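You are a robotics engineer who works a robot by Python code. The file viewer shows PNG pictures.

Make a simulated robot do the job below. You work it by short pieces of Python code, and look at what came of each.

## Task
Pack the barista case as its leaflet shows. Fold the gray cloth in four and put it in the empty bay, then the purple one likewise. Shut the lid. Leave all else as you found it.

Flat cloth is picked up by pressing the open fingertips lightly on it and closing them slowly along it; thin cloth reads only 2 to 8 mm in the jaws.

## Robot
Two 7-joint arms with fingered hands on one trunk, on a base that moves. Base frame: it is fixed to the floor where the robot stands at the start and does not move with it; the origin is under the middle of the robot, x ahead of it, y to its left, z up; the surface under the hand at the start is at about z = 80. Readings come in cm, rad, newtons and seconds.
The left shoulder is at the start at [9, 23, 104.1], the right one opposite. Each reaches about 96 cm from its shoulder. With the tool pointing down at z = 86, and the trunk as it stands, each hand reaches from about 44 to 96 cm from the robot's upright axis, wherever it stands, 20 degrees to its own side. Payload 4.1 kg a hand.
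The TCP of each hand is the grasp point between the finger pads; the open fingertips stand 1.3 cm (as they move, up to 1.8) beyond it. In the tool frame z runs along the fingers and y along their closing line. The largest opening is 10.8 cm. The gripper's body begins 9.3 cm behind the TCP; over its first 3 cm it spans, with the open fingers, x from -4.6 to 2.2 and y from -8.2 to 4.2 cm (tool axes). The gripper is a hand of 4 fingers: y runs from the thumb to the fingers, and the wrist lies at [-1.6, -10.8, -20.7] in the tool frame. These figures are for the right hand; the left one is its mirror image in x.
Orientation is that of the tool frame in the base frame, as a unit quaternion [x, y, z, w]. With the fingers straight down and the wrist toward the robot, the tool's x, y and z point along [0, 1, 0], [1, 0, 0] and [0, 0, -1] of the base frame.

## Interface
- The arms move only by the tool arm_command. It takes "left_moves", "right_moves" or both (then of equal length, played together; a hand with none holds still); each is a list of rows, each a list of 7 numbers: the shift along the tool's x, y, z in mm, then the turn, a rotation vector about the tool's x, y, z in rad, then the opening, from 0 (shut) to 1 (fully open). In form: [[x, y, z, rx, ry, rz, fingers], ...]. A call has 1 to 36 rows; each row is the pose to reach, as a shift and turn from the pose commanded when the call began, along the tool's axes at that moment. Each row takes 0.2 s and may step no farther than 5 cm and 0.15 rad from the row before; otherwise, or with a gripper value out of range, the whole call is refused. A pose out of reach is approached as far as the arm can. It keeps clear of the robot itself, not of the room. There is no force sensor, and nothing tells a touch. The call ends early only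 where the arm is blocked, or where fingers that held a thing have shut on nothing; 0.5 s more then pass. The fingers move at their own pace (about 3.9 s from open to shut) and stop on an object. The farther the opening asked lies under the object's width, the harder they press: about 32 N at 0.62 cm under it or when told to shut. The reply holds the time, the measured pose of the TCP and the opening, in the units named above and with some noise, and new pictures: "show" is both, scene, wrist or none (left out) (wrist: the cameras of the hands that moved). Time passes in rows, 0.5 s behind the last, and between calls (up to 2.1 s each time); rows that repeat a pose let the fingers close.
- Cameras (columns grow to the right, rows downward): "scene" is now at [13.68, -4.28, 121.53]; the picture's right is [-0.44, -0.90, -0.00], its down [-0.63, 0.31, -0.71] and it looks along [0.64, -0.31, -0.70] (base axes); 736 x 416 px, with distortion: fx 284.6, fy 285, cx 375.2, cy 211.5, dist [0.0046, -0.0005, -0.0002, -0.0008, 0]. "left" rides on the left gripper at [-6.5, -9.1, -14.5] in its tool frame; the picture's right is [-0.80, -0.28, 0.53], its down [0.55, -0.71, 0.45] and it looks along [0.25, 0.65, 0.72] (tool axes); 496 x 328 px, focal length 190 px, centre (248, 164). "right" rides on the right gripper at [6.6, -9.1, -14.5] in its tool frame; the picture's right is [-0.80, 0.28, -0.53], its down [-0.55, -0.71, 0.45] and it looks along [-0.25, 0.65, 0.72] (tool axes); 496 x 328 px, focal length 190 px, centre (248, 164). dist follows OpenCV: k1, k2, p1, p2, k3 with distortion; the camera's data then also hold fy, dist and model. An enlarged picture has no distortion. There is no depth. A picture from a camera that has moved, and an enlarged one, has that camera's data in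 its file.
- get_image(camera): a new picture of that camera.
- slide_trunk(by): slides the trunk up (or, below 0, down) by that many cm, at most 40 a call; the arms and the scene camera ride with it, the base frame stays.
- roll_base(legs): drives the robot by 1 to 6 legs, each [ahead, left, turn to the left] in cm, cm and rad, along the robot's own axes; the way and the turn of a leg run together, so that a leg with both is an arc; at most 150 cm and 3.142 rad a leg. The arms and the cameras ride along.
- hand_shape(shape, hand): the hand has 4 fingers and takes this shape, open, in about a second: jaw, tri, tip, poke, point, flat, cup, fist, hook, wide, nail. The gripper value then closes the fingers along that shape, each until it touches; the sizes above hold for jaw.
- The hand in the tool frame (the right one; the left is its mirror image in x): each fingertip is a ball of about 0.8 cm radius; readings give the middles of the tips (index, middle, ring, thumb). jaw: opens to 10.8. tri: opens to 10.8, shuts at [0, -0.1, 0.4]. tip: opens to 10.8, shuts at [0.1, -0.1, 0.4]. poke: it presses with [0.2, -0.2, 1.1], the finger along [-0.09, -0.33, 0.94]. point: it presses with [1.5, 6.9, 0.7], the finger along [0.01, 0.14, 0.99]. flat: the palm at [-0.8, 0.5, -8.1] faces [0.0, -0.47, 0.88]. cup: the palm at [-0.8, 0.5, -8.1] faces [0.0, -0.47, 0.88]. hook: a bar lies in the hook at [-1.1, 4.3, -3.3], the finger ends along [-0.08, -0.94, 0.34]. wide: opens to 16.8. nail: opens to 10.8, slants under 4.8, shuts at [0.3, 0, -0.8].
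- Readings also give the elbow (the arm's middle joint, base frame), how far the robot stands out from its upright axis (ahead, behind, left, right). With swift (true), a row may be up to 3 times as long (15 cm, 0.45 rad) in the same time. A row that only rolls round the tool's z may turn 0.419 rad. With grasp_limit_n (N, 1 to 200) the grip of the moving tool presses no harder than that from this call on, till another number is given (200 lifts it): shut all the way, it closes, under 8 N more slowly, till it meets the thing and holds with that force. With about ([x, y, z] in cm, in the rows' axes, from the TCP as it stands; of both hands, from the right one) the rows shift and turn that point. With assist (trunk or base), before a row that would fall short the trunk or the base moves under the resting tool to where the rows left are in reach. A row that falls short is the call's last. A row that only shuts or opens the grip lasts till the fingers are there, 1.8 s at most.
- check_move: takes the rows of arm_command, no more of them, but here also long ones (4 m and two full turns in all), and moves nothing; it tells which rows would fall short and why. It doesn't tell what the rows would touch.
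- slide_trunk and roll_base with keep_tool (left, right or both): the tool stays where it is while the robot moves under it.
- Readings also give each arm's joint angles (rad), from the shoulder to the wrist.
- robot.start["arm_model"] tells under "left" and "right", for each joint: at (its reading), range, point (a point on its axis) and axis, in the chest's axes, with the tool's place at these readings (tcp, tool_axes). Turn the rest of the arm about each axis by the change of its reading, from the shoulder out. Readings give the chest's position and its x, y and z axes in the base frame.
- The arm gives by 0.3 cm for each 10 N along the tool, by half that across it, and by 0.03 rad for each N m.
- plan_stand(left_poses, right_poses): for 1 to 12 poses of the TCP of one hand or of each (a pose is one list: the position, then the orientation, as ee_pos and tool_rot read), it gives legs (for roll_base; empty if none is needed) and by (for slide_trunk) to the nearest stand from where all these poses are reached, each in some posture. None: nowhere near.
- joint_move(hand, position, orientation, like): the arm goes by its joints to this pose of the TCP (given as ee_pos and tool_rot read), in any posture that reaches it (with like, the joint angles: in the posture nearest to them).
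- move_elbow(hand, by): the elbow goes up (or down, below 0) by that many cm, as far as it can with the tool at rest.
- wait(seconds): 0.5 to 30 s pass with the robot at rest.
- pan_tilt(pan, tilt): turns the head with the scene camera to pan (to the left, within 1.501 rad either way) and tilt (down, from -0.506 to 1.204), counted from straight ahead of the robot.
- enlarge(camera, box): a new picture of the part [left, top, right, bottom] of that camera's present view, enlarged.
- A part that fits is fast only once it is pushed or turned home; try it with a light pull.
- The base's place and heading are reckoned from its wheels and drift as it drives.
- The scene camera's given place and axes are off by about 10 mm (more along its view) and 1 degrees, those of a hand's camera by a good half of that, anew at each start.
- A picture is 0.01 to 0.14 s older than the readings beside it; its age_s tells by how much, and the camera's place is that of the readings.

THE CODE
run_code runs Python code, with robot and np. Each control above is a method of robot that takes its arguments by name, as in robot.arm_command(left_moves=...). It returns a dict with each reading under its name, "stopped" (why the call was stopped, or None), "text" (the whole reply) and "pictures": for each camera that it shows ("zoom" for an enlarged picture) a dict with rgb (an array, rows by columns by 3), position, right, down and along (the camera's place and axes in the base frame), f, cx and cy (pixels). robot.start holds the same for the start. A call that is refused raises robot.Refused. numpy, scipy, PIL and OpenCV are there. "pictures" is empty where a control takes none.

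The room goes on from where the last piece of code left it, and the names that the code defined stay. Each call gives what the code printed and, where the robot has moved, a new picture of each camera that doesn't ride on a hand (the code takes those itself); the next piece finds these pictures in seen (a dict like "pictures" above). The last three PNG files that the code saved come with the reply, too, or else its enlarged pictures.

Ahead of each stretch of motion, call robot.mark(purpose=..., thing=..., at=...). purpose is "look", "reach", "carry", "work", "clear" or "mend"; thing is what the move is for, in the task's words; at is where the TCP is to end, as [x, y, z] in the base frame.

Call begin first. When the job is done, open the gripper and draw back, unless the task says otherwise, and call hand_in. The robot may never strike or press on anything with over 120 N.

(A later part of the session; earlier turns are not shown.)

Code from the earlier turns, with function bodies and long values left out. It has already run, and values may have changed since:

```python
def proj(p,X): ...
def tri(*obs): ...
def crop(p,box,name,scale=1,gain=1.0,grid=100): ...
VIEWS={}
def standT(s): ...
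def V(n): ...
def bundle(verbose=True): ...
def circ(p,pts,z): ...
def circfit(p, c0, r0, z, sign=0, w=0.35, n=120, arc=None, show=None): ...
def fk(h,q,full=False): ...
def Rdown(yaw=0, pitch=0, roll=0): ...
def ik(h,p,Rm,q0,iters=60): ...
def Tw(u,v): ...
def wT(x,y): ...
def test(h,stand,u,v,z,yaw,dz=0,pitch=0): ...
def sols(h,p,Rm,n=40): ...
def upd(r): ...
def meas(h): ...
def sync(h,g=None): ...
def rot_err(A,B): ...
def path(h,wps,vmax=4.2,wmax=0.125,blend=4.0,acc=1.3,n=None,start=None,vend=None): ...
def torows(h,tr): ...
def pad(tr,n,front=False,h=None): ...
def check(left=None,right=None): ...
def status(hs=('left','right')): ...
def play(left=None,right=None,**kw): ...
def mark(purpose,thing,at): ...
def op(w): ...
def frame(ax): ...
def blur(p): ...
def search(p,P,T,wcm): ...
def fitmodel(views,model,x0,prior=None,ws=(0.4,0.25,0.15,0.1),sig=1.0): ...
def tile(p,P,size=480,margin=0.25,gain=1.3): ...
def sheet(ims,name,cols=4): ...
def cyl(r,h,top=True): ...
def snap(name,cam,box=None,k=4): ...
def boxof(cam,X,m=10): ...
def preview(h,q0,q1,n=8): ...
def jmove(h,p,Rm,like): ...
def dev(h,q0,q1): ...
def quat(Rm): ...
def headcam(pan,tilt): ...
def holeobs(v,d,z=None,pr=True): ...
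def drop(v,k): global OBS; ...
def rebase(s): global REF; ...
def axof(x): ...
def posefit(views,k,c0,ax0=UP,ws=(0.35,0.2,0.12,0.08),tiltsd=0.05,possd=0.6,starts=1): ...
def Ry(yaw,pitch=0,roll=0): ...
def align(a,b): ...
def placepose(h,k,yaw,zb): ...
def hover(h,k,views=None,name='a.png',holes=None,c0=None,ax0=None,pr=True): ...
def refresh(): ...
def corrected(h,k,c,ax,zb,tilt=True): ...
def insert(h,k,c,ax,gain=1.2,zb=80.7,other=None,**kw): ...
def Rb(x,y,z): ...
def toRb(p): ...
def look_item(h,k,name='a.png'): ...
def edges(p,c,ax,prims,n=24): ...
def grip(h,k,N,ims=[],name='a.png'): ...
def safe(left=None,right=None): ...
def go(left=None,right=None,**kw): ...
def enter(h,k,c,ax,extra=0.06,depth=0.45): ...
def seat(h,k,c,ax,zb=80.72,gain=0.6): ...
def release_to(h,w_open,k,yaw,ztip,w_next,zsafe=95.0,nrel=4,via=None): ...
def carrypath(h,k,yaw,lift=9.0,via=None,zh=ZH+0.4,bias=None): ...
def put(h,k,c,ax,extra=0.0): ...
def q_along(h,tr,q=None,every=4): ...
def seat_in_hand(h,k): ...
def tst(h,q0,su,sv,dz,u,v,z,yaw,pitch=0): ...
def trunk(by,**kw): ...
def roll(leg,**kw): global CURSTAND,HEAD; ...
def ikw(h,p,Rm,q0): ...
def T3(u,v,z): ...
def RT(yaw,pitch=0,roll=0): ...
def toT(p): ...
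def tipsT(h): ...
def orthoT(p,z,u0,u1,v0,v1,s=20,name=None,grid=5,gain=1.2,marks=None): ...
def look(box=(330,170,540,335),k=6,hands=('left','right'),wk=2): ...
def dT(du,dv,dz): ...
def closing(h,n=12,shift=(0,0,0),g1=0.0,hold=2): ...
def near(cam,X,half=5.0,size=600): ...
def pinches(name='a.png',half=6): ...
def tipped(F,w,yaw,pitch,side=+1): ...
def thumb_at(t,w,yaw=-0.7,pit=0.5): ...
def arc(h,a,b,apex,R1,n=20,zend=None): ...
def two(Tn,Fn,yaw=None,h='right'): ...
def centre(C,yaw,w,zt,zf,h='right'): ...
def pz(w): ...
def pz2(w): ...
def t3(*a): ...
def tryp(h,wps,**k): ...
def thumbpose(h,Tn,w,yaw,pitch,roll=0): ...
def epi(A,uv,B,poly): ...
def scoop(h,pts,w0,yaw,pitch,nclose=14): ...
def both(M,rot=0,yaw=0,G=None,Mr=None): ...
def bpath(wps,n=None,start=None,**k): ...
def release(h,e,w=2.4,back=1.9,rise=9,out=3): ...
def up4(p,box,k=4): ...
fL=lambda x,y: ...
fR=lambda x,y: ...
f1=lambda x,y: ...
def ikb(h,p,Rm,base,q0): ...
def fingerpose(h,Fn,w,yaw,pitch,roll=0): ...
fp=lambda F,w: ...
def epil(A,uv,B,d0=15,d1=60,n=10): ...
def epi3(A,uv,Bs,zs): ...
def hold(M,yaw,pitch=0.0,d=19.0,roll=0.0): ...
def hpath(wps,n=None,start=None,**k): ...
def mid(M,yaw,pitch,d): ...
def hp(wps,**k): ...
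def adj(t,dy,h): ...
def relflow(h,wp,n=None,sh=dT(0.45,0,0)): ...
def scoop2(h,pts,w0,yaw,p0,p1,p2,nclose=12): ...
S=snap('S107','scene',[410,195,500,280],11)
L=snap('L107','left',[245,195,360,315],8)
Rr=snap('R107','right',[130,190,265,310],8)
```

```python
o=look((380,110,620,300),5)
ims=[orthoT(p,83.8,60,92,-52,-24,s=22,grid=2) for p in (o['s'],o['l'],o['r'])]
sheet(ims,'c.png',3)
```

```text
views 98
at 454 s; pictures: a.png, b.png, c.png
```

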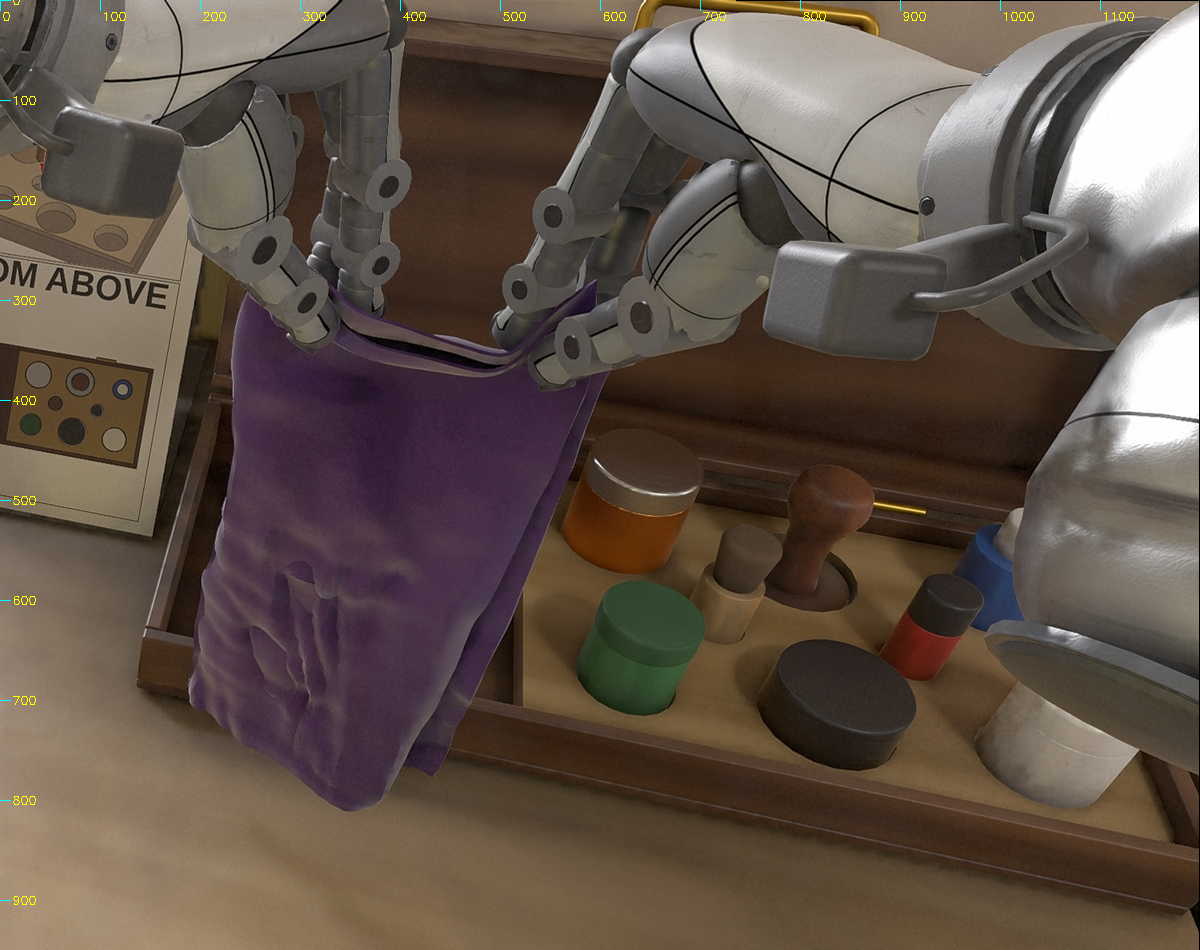

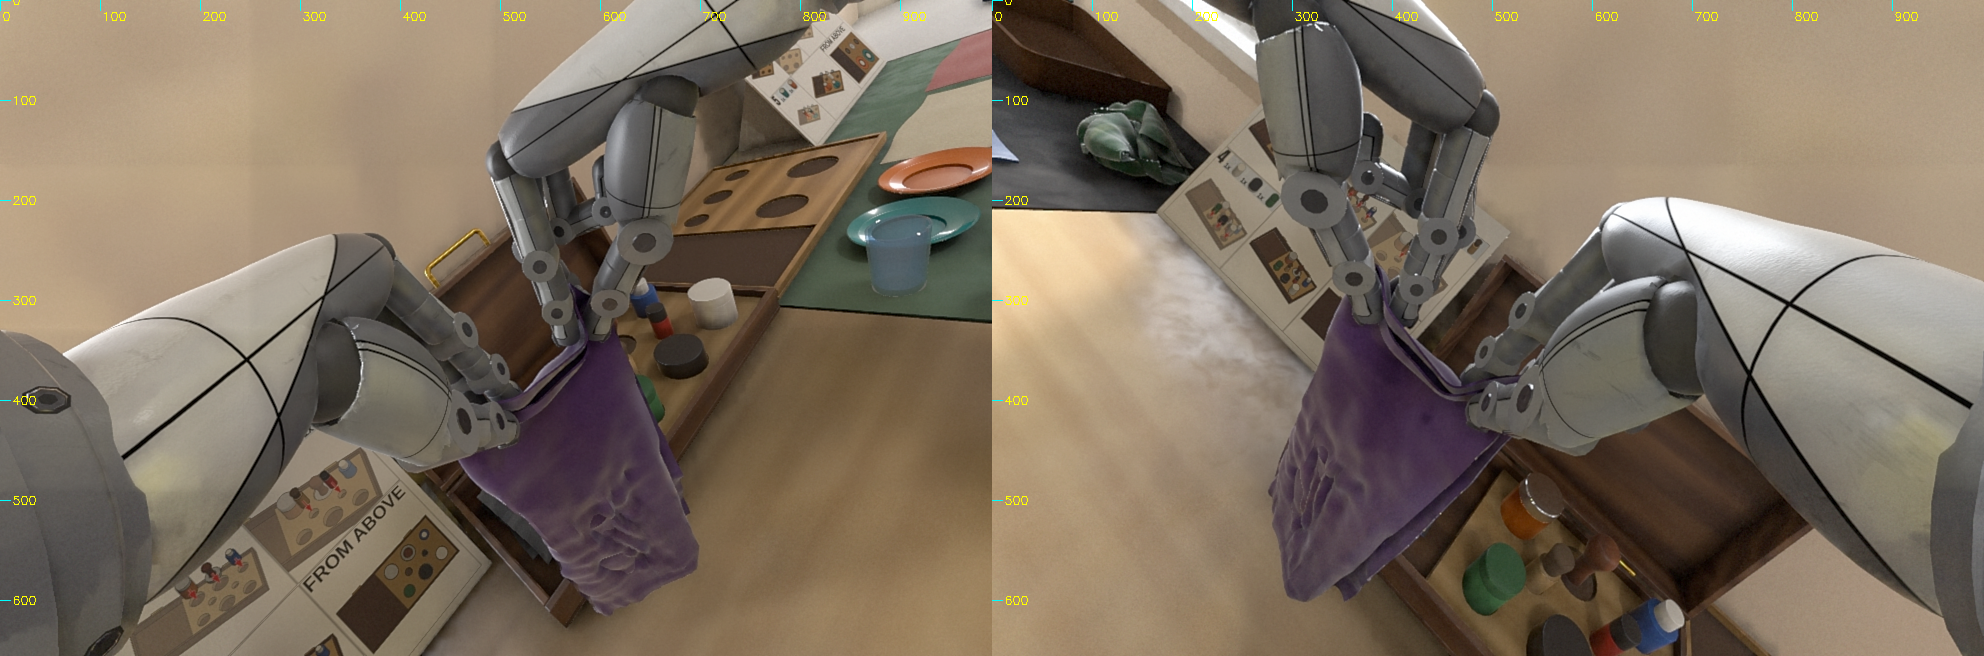

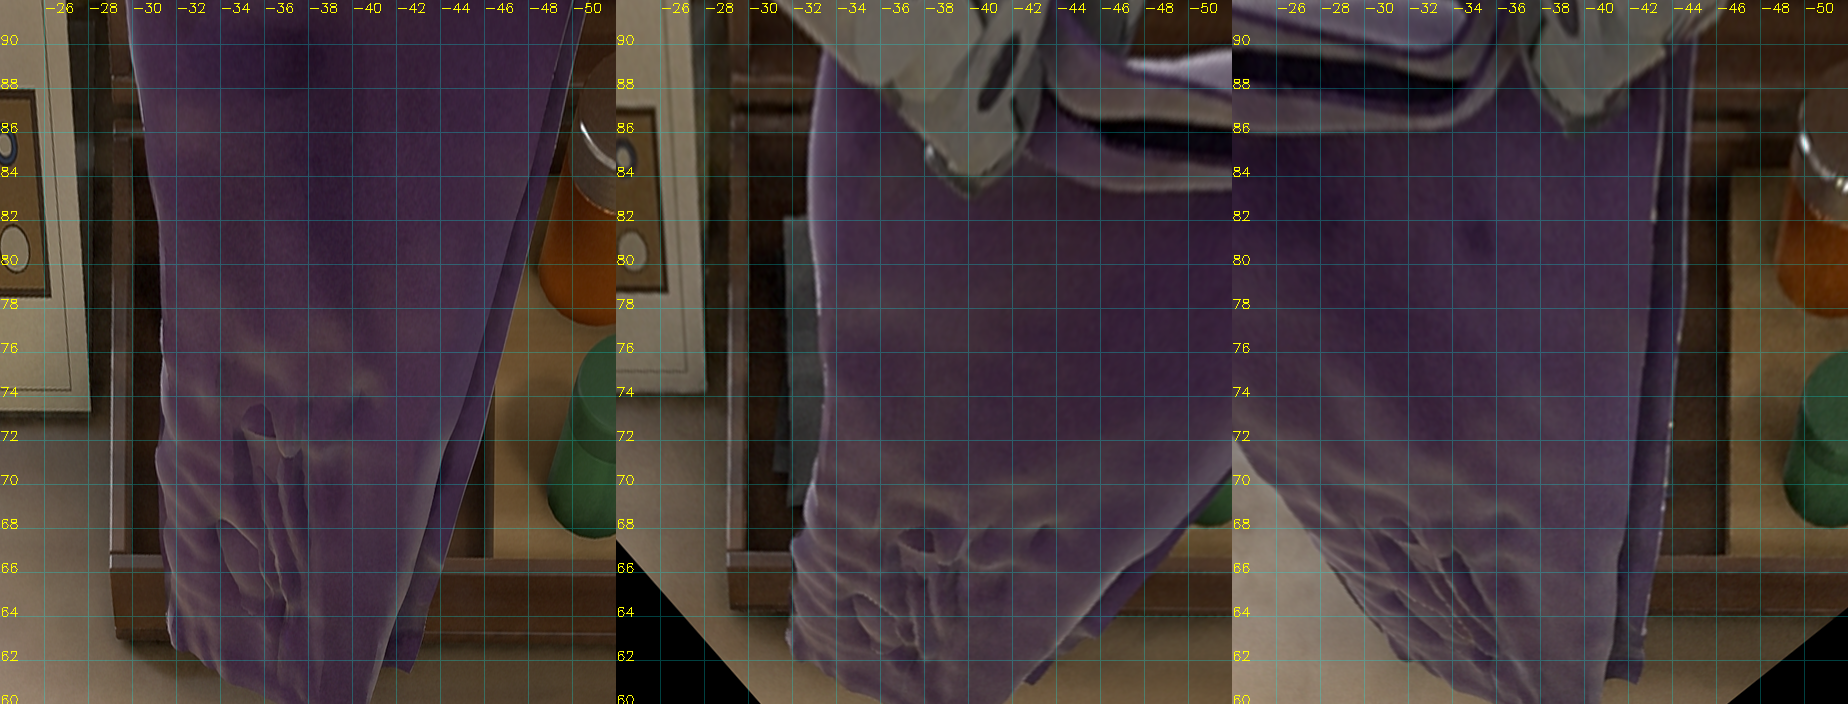

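```python
VV=-37.9
tl,tr=bpath([(((60.4,VV,102.8),0.22),1.6),(((64.4,VV,99.7),0.22),1.4),(((69,VV,98.9),0.2),1.3),(((74,VV,97.3),0.18),1.2),(((79.6,VV,96.9),0.15),1.0)],blend=2.0)
print(len(tl)); q_along('left',tl,every=8); q_along('right',tr,every=8)
mark('carry','purple cloth',tr[-1][0])
go(left=tl,right=tr)
print(tipsT('left'),tipsT('right'))
o=look((385,150,535,290),7)
ims=[orthoT(p,82.2,60,92,-52,-24,s=22,grid=2) for p in (o['s'],o['l'],o['r'])]
sheet(ims,'c.png',3)
```

```text
22
    [62.  2. 99.] [ 0.83  0.58 -0.36  1.96 -2.34  1.29 -2.71] 0.0 [ 38.  40. -18.]
    [71.  2. 97.] [ 0.89  0.57 -0.43  1.65 -2.29  1.05 -2.89] 0.0 [ 39.  39. -17.]
    [77.  2. 97.] [ 1.01  0.61 -0.59  1.43 -2.18  0.84 -2.94] 0.0 [ 41.  39. -13.]
    [ 62.  -5. 100.] [ 0.8   0.65 -0.66  2.28  0.49 -1.41  0.89] 0.0 [ 36. -41. -19.]
    [71. -5. 97.] [ 0.84  0.6  -0.67  1.98  0.48 -1.18  0.76] 0.0 [ 38. -39. -18.]
    [76. -5. 97.] [ 0.89  0.57 -0.68  1.79  0.49 -1.05  0.69] 0.0 [ 39. -38. -17.]
left [ 74.45 -44.56  96.94] dp [-0.27 -0.09  0.31] dr [ 0.0052  0.0028 -0.0083] w 0.0 q [ 1.09  0.71 -0.76  1.45 -2.11  0.76 -2.83] elb [46.0, -1.3, 104.3]
right [ 73.44 -51.56  96.88] dp [0.09 0.01 0.01] dr [ 0.0052 -0.0027  0.0036] w 0.0 q [ 0.89  0.56 -0.67  1.8   0.49 -1.06  0.68] elb [31.99, -78.4, 95.3]
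[[ 79.47 -35.43  96.74]
 [ 80.4  -34.17  96.59]
 [ 78.88 -34.16  96.06]] [[ 79.69 -40.18  96.74]
 [ 80.32 -42.68  96.47]
 [ 79.02 -41.64  96.18]]
views 99
at 460 s; pictures: scene, a.png, b.png, c.png
```

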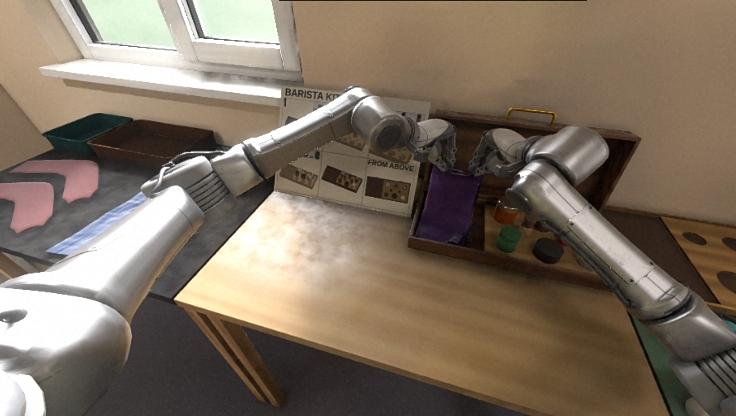

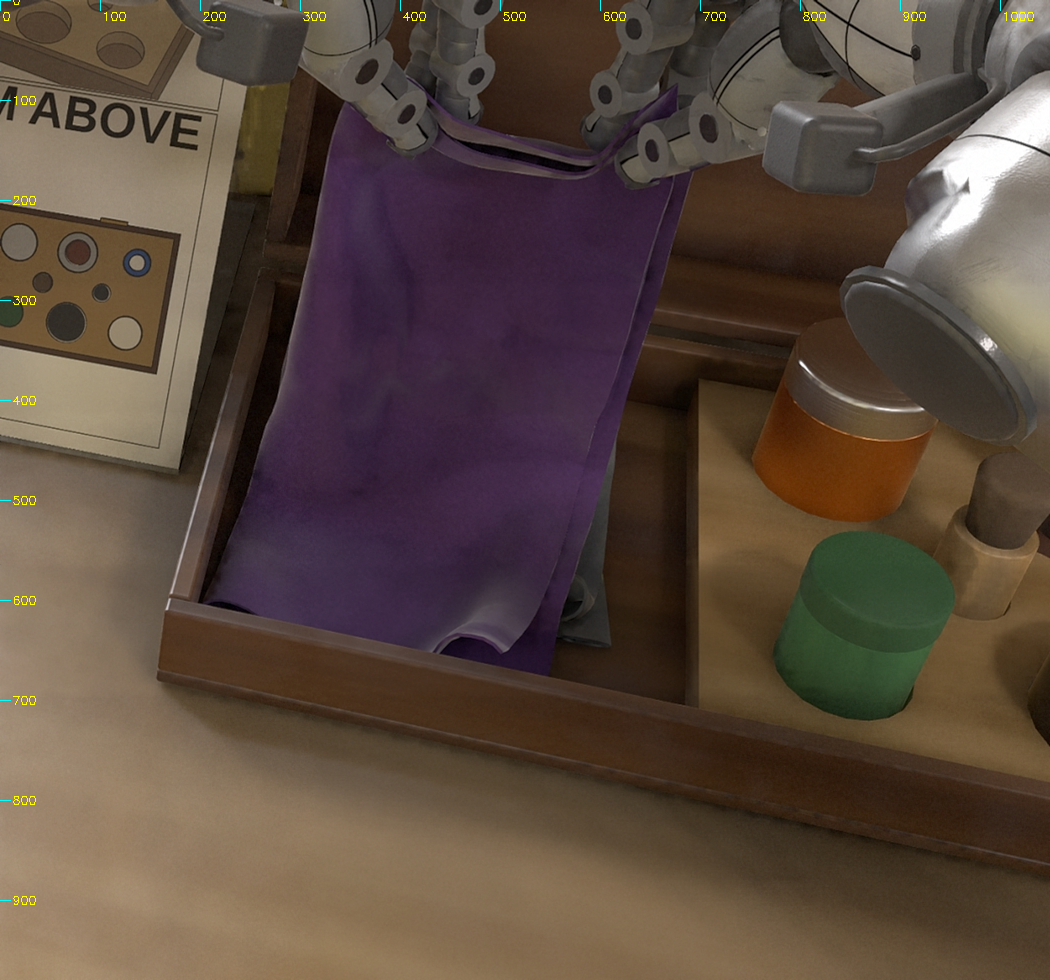

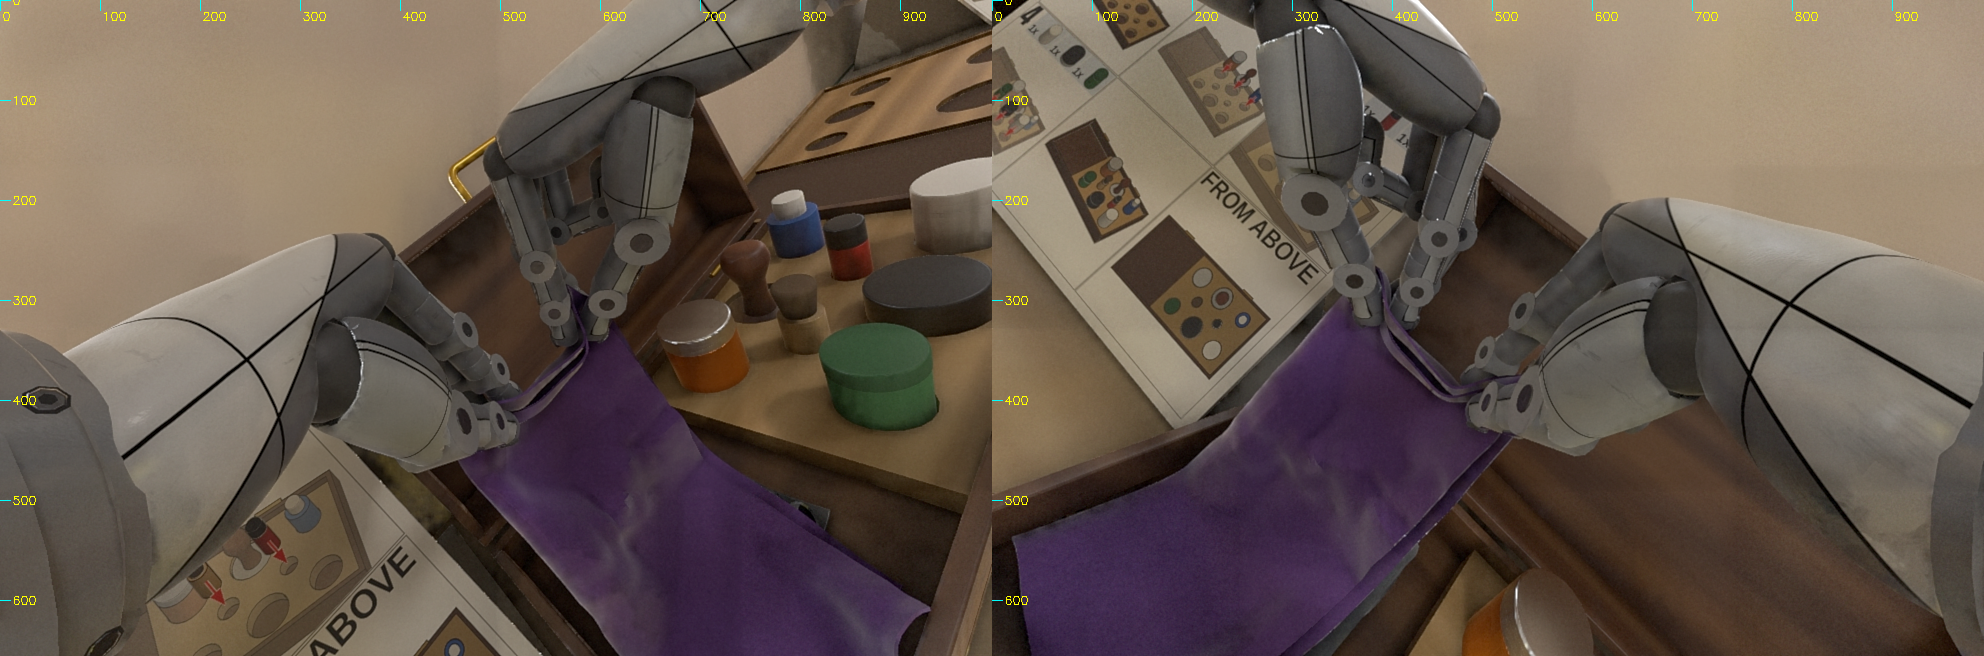

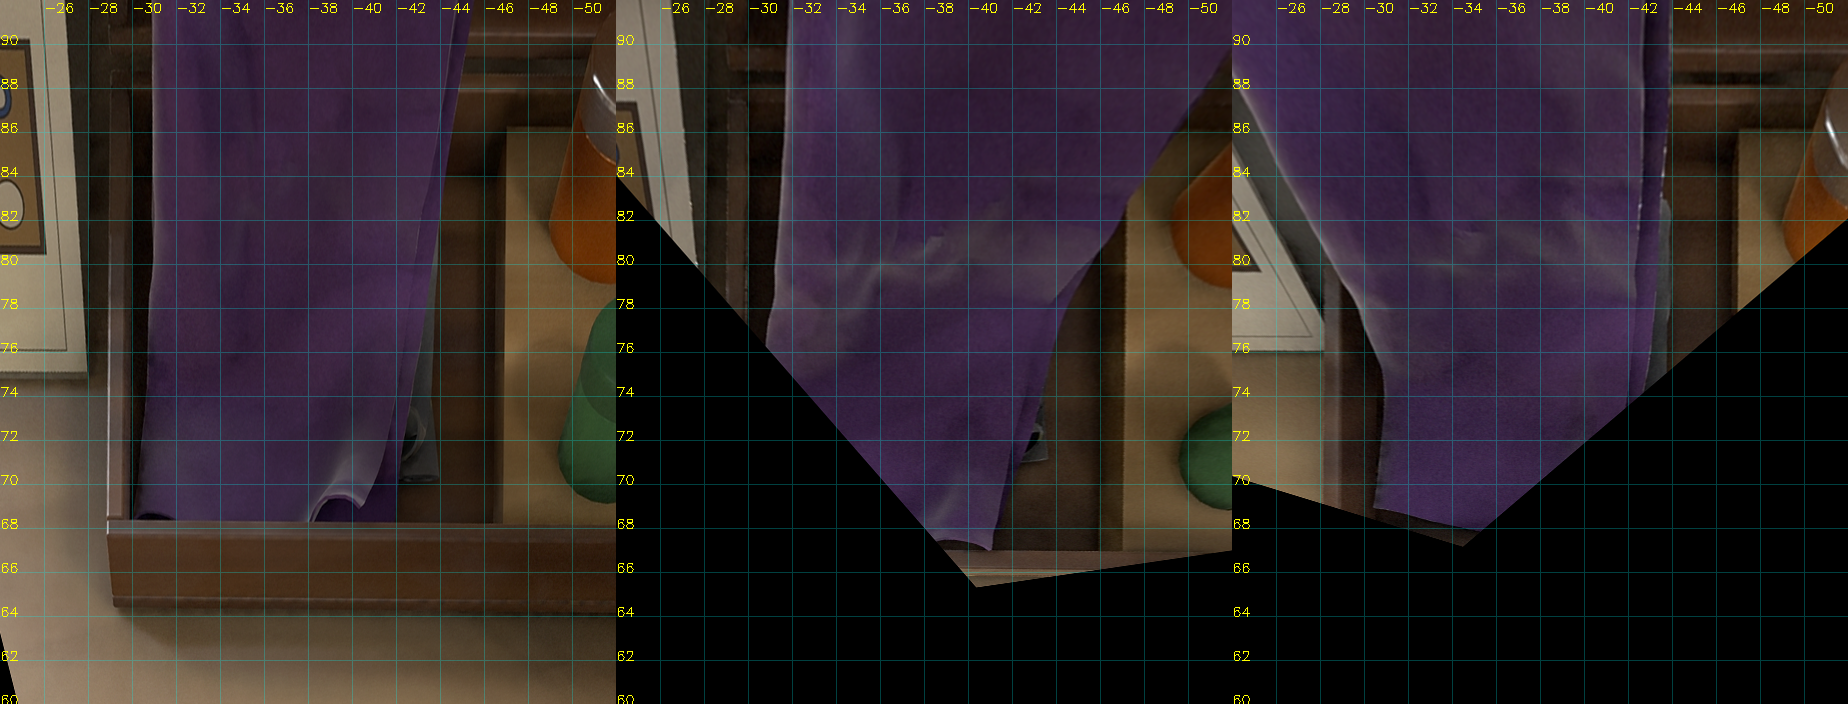

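```python
S=snap('S108','scene',[408,215,488,255],16); crop(S,[0,0,S['rgb'].shape[1],S['rgb'].shape[0]],'a.png',gain=2.0)
L=snap('L108','left',[360,230,496,328],9); crop(L,[0,0,L['rgb'].shape[1],L['rgb'].shape[0]],'b.png',gain=2.0)
Rr=snap('R108','right',[0,210,240,328],6); crop(Rr,[0,0,Rr['rgb'].shape[1],Rr['rgb'].shape[0]],'c.png',gain=2.0)
```

```text
at 460 s; pictures: a.png, b.png, c.png
```

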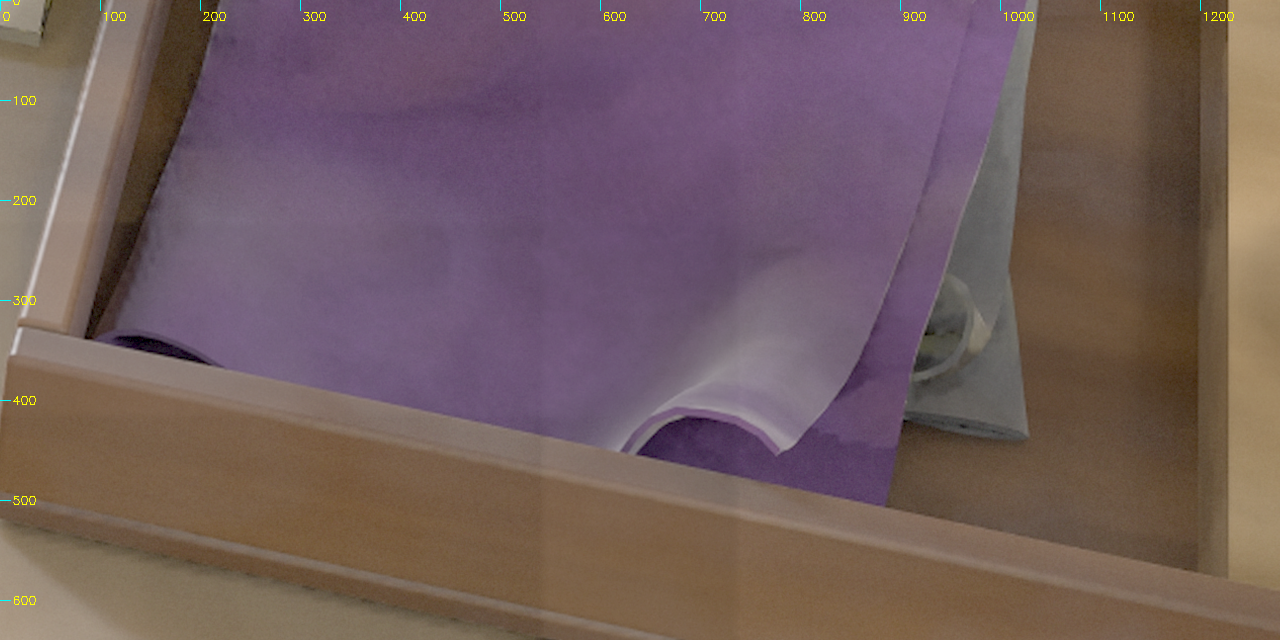

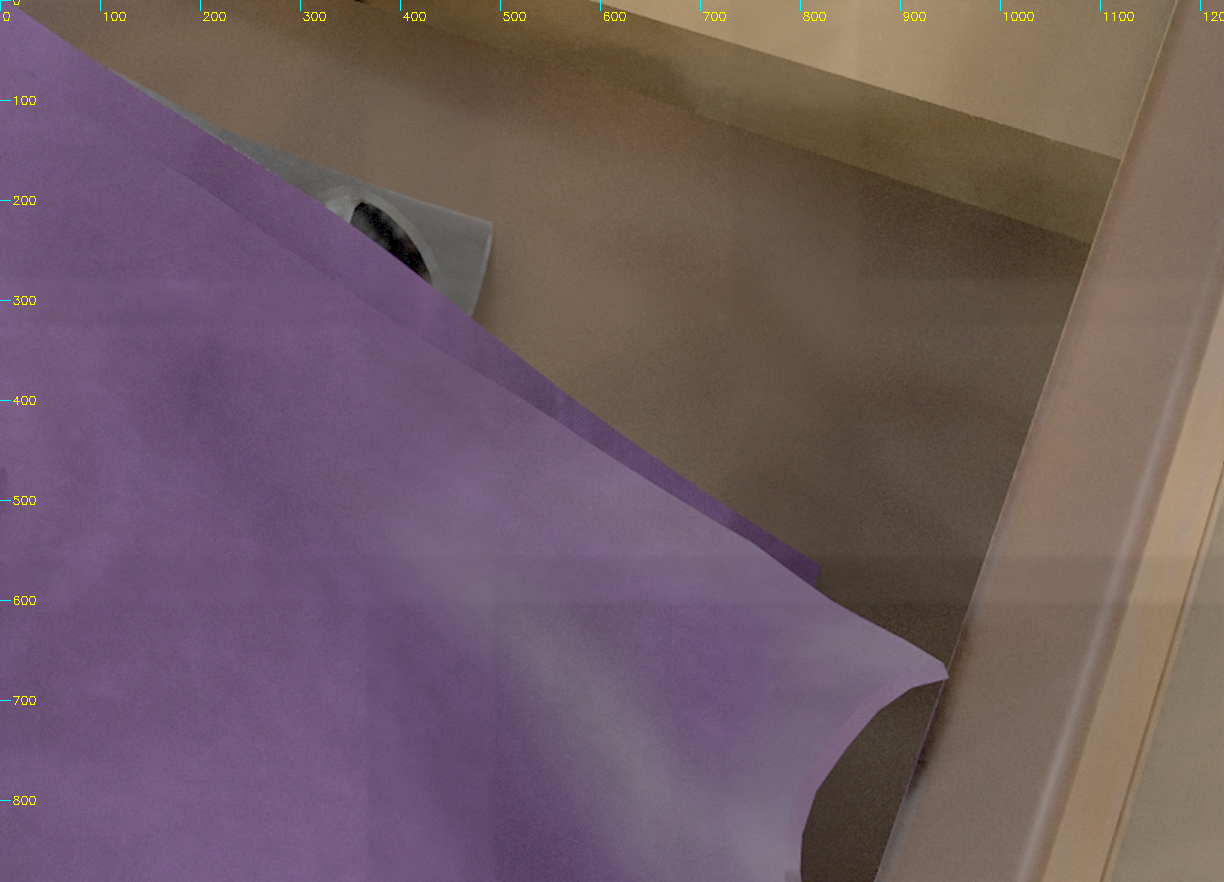

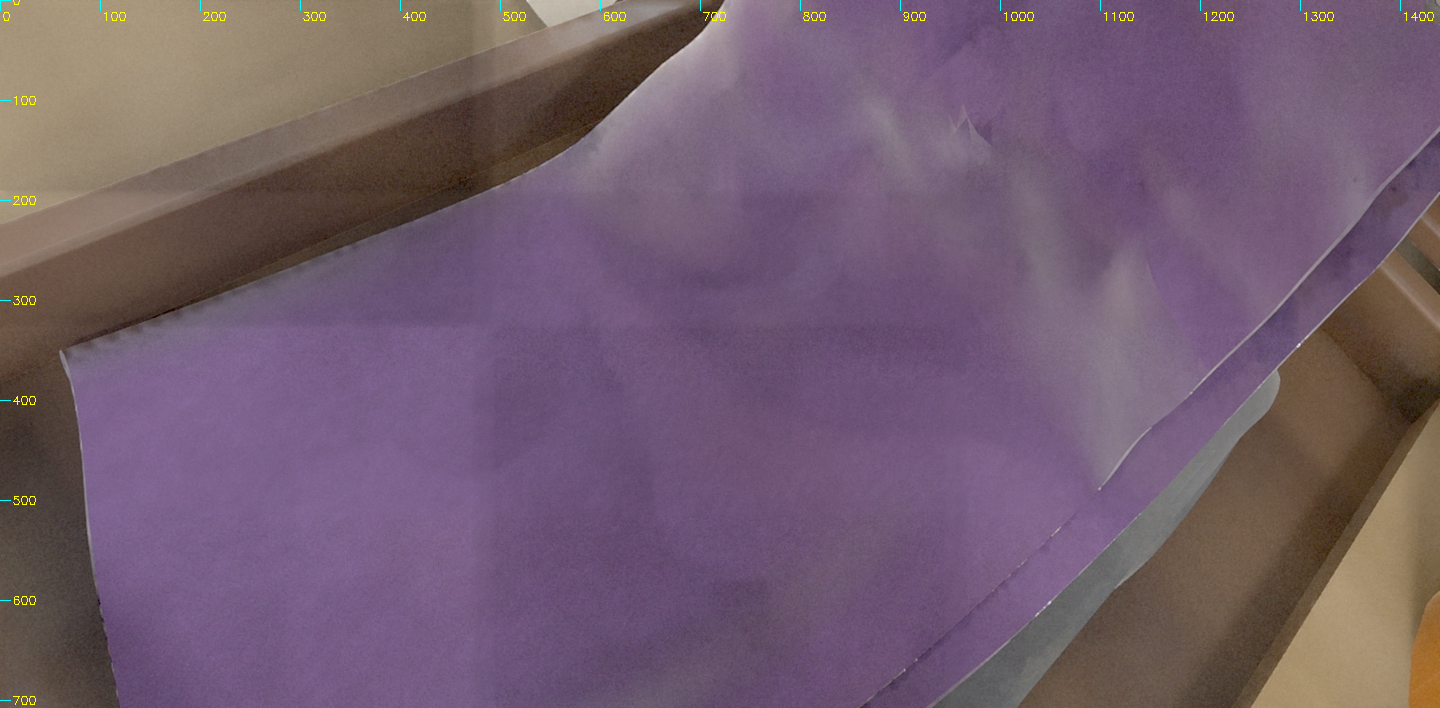

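```python
ks=list(VIEWS.keys()); print(ks[-110:])
good=[]
for k in ks[-130:]:
    p=V(k)
    X=T3(72,-43,81.5); uv=proj(p,X); d=(X-p['position'])@p['along']; H_,W_=p['rgb'].shape[:2]
    if d>0 and 0<uv[0]<W_ and 0<uv[1]<H_: good.append((k,round(float(p['f']/d),1)))
print(good)
```

```text
['R70', 'S71', 'L71', 'R71', 'S72', 'L72', 'R72', 'S73', 'L73', 'R73', 'S74', 'L74', 'R74', 'gA', 'gB', 'S75', 'L75', 'R75', 'S76', 'L76', 'R76', 'S77', 'L77', 'R77', 'S78', 'L78', 'R78', 'gS', 'S79', 'L79', 'R79', 'S80', 'L80', 'R80', 'S81', 'L81', 'R81', 'S82', 'L82', 'R82', 'S83', 'L83', 'R83', 'S84', 'L84', 'R84', 'pS', 'S85', 'L85', 'R85', 'S86', 'L86', 'R86', 'S87', 'L87', 'R87', 'S88', 'L88', 'R88', 'S89', 'L89', 'R89', 'S90', 'L90', 'R90', 'S91', 'L91', 'R91', 'S92', 'L92', 'R92', 'S93', 'L93', 'R93', 'S94', 'L94', 'R94', 'S95', 'L95', 'S96', 'L96', 'R96', 'L97', 'R97', 'S98', 'L98', 'R98', 'S99', 'R99', 'S100', 'L101', 'S101', 'S102', 'R95', 'S103', 'L103', 'R103', 'L104', 'R104', 'S105', 'R105', 'S106', 'S97', 'S107', 'L107', 'R107', 'L99', 'S108', 'L108', 'R108']
[('S64', 22.3), ('L64', 10.1), ('S65', 22.3), ('L65', 10.1), ('S66', 22.3), ('L66', 10.1), ('S67', 22.3), ('L67', 10.1), ('S68', 22.3), ('L68', 10.1), ('S69', 22.3), ('L69', 10.1), ('S70', 22.3), ('L70', 10.1), ('S71', 22.3), ('L71', 10.1), ('S72', 22.3), ('L72', 10.1), ('S73', 22.3), ('L73', 10.1), ('S74', 22.2), ('L74', 6.2), ('S75', 22.2), ('L75', 6.2), ('R75', 8.4), ('S76', 22.2), ('L76', 6.7), ('R76', 8.4), ('S77', 22.2), ('L77', 6.7), ('R77', 8.5), ('S78', 22.3), ('L78', 7.3), ('R78', 9.3), ('gS', 57.2), ('S79', 24.5), ('L79', 9.9), ('R79', 11.5), ('S80', 28.6), ('L80', 18.0), ('S81', 28.6), ('L81', 11.3), ('R81', 13.5), ('S82', 28.6), ('L82', 17.4), ('S83', 28.6), ('L83', 16.6), ('R83', 22.3), ('S84', 28.6),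 ('L84', 12.1), ('R84', 15.4), ('L85', 7.1), ('L86', 6.7), ('L87', 6.7), ('L88', 6.7), ('L89', 6.7), ('L90', 6.7), ('L91', 6.7), ('L92', 6.7), ('R93', 8.2), ('L96', 6.1), ('L97', 6.0), ('R97', 8.6), ('S98', 20.1), ('L98', 8.8), ('R98', 9.6), ('S99', 28.2), ('L99', 17.9), ('S108', 64.5), ('L108', 80.3)]
at 460 s; pictures: none, as the robot has not moved
```

```python
ims=[orthoT(V(k),81.8,66,88,-48,-27,s=30,grid=2,gain=1.9) for k in ('S84','L84','R84','S97' ,'S108','L108') if k in VIEWS]
sheet(ims,'a.png',3)
```

```text
at 460 s; pictures: a.png
```

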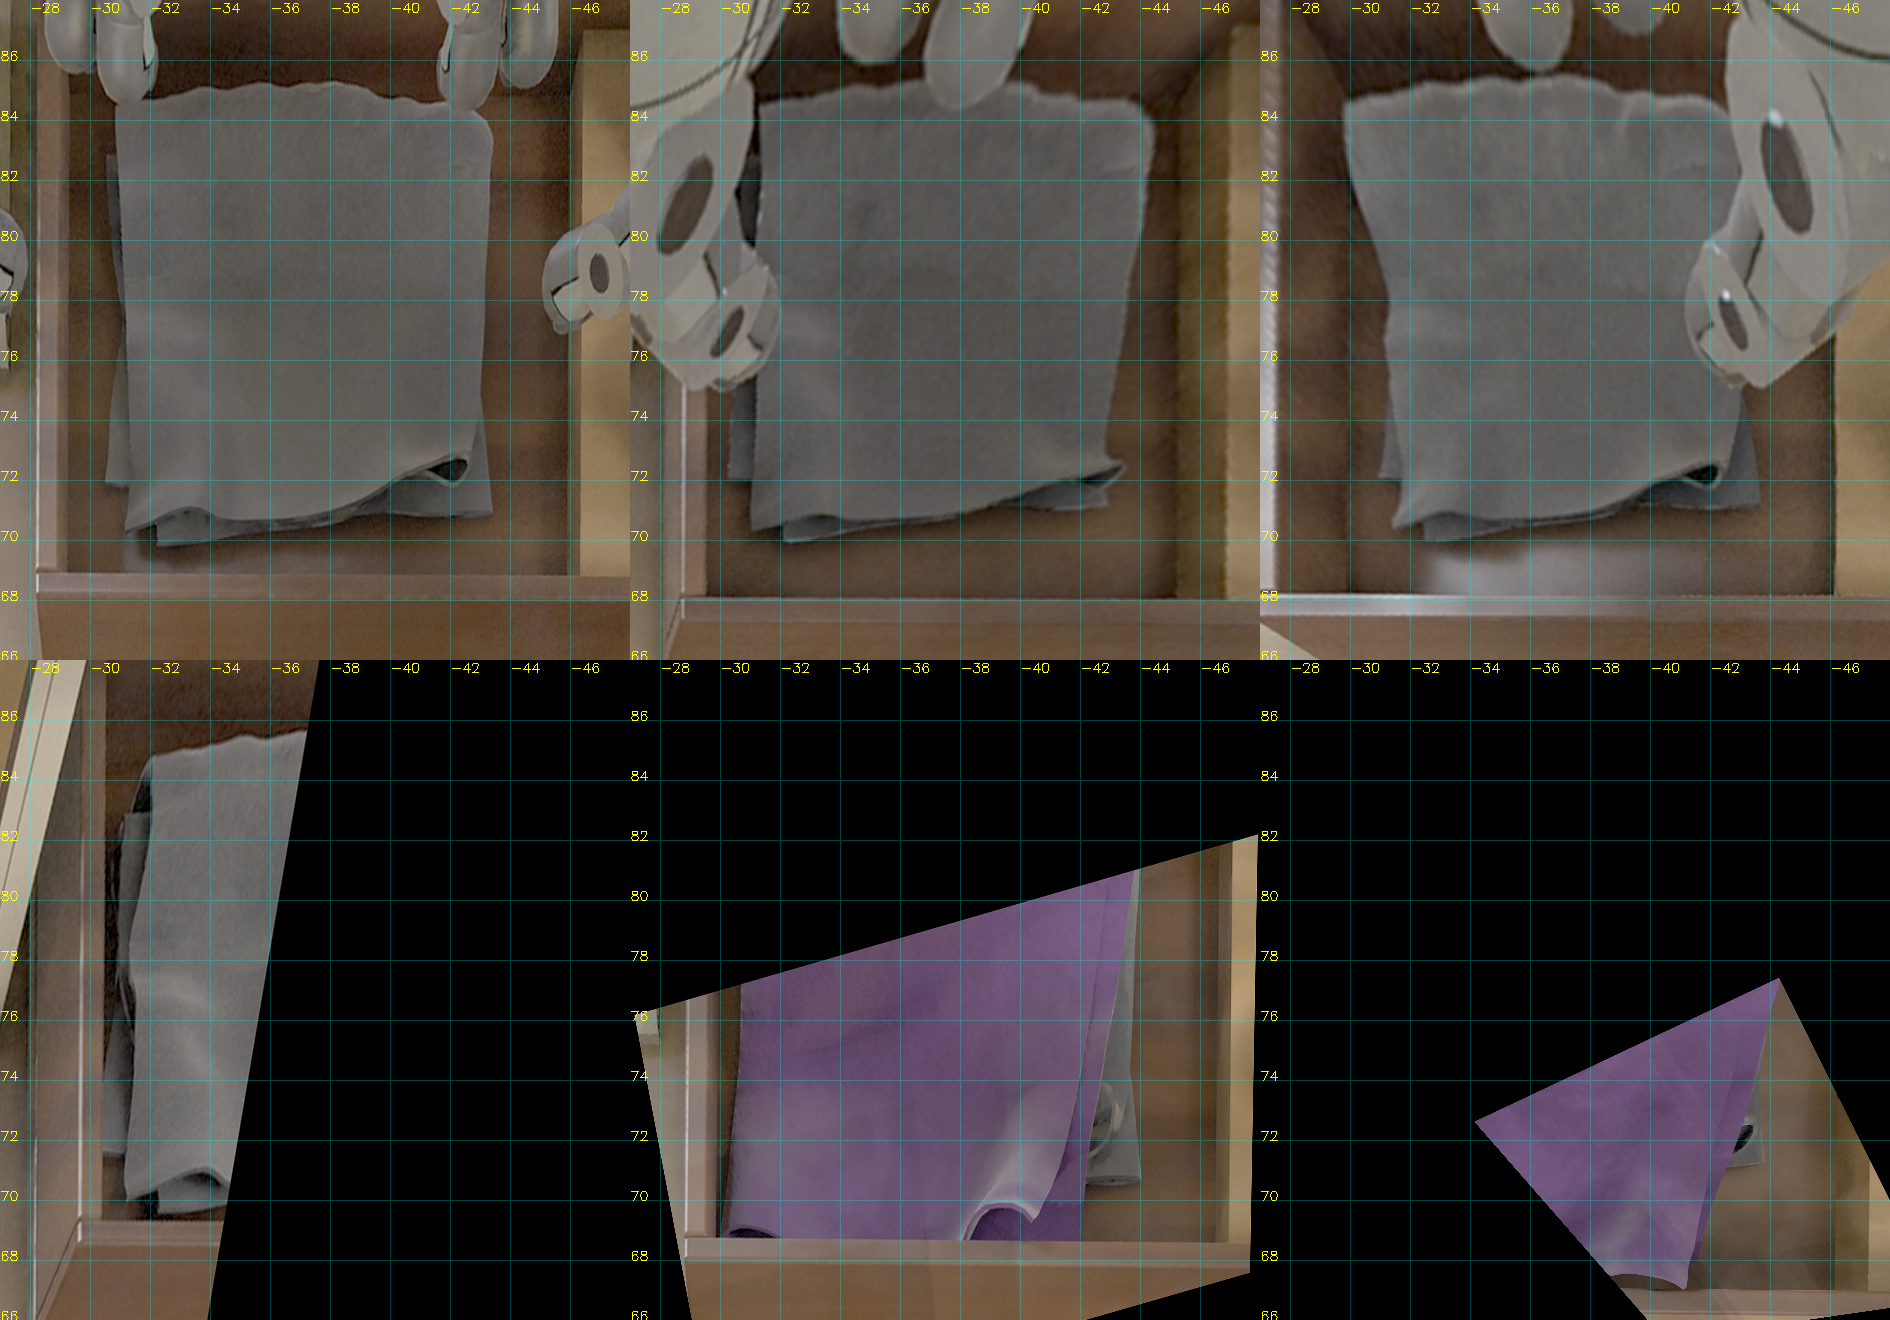

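```python
tl,tr=bpath([(((81.5,-37.5,97.6),0.15),0.7)])
mark('work','purple cloth',tr[-1][0])
go(left=tl,right=tr)
o=look((385,150,535,290),7)
ims=[orthoT(p,82.2,64,90,-50,-26,s=26,grid=2,gain=1.8) for p in (o['s'],o['l'],o['r'])]
sheet(ims,'c.png',3)
```

```text
left [ 76.36 -44.38  97.63] dp [-0.3  -0.06  0.3 ] dr [ 0.0052  0.0028 -0.0083] w 0.0 q [ 1.12  0.7  -0.76  1.37 -2.05  0.74 -2.91] elb [46.4, -2.1, 104.9]
right [ 75.38 -51.41  97.54] dp [ 0.09  0.01 -0.03] dr [ 0.0052 -0.0027  0.0036] w 0.0 q [ 0.93  0.54 -0.67  1.73  0.52 -1.04  0.66] elb [33.2, -77.5, 96.3]
views 100
at 461 s; pictures: scene, a.png, b.png, c.png
```

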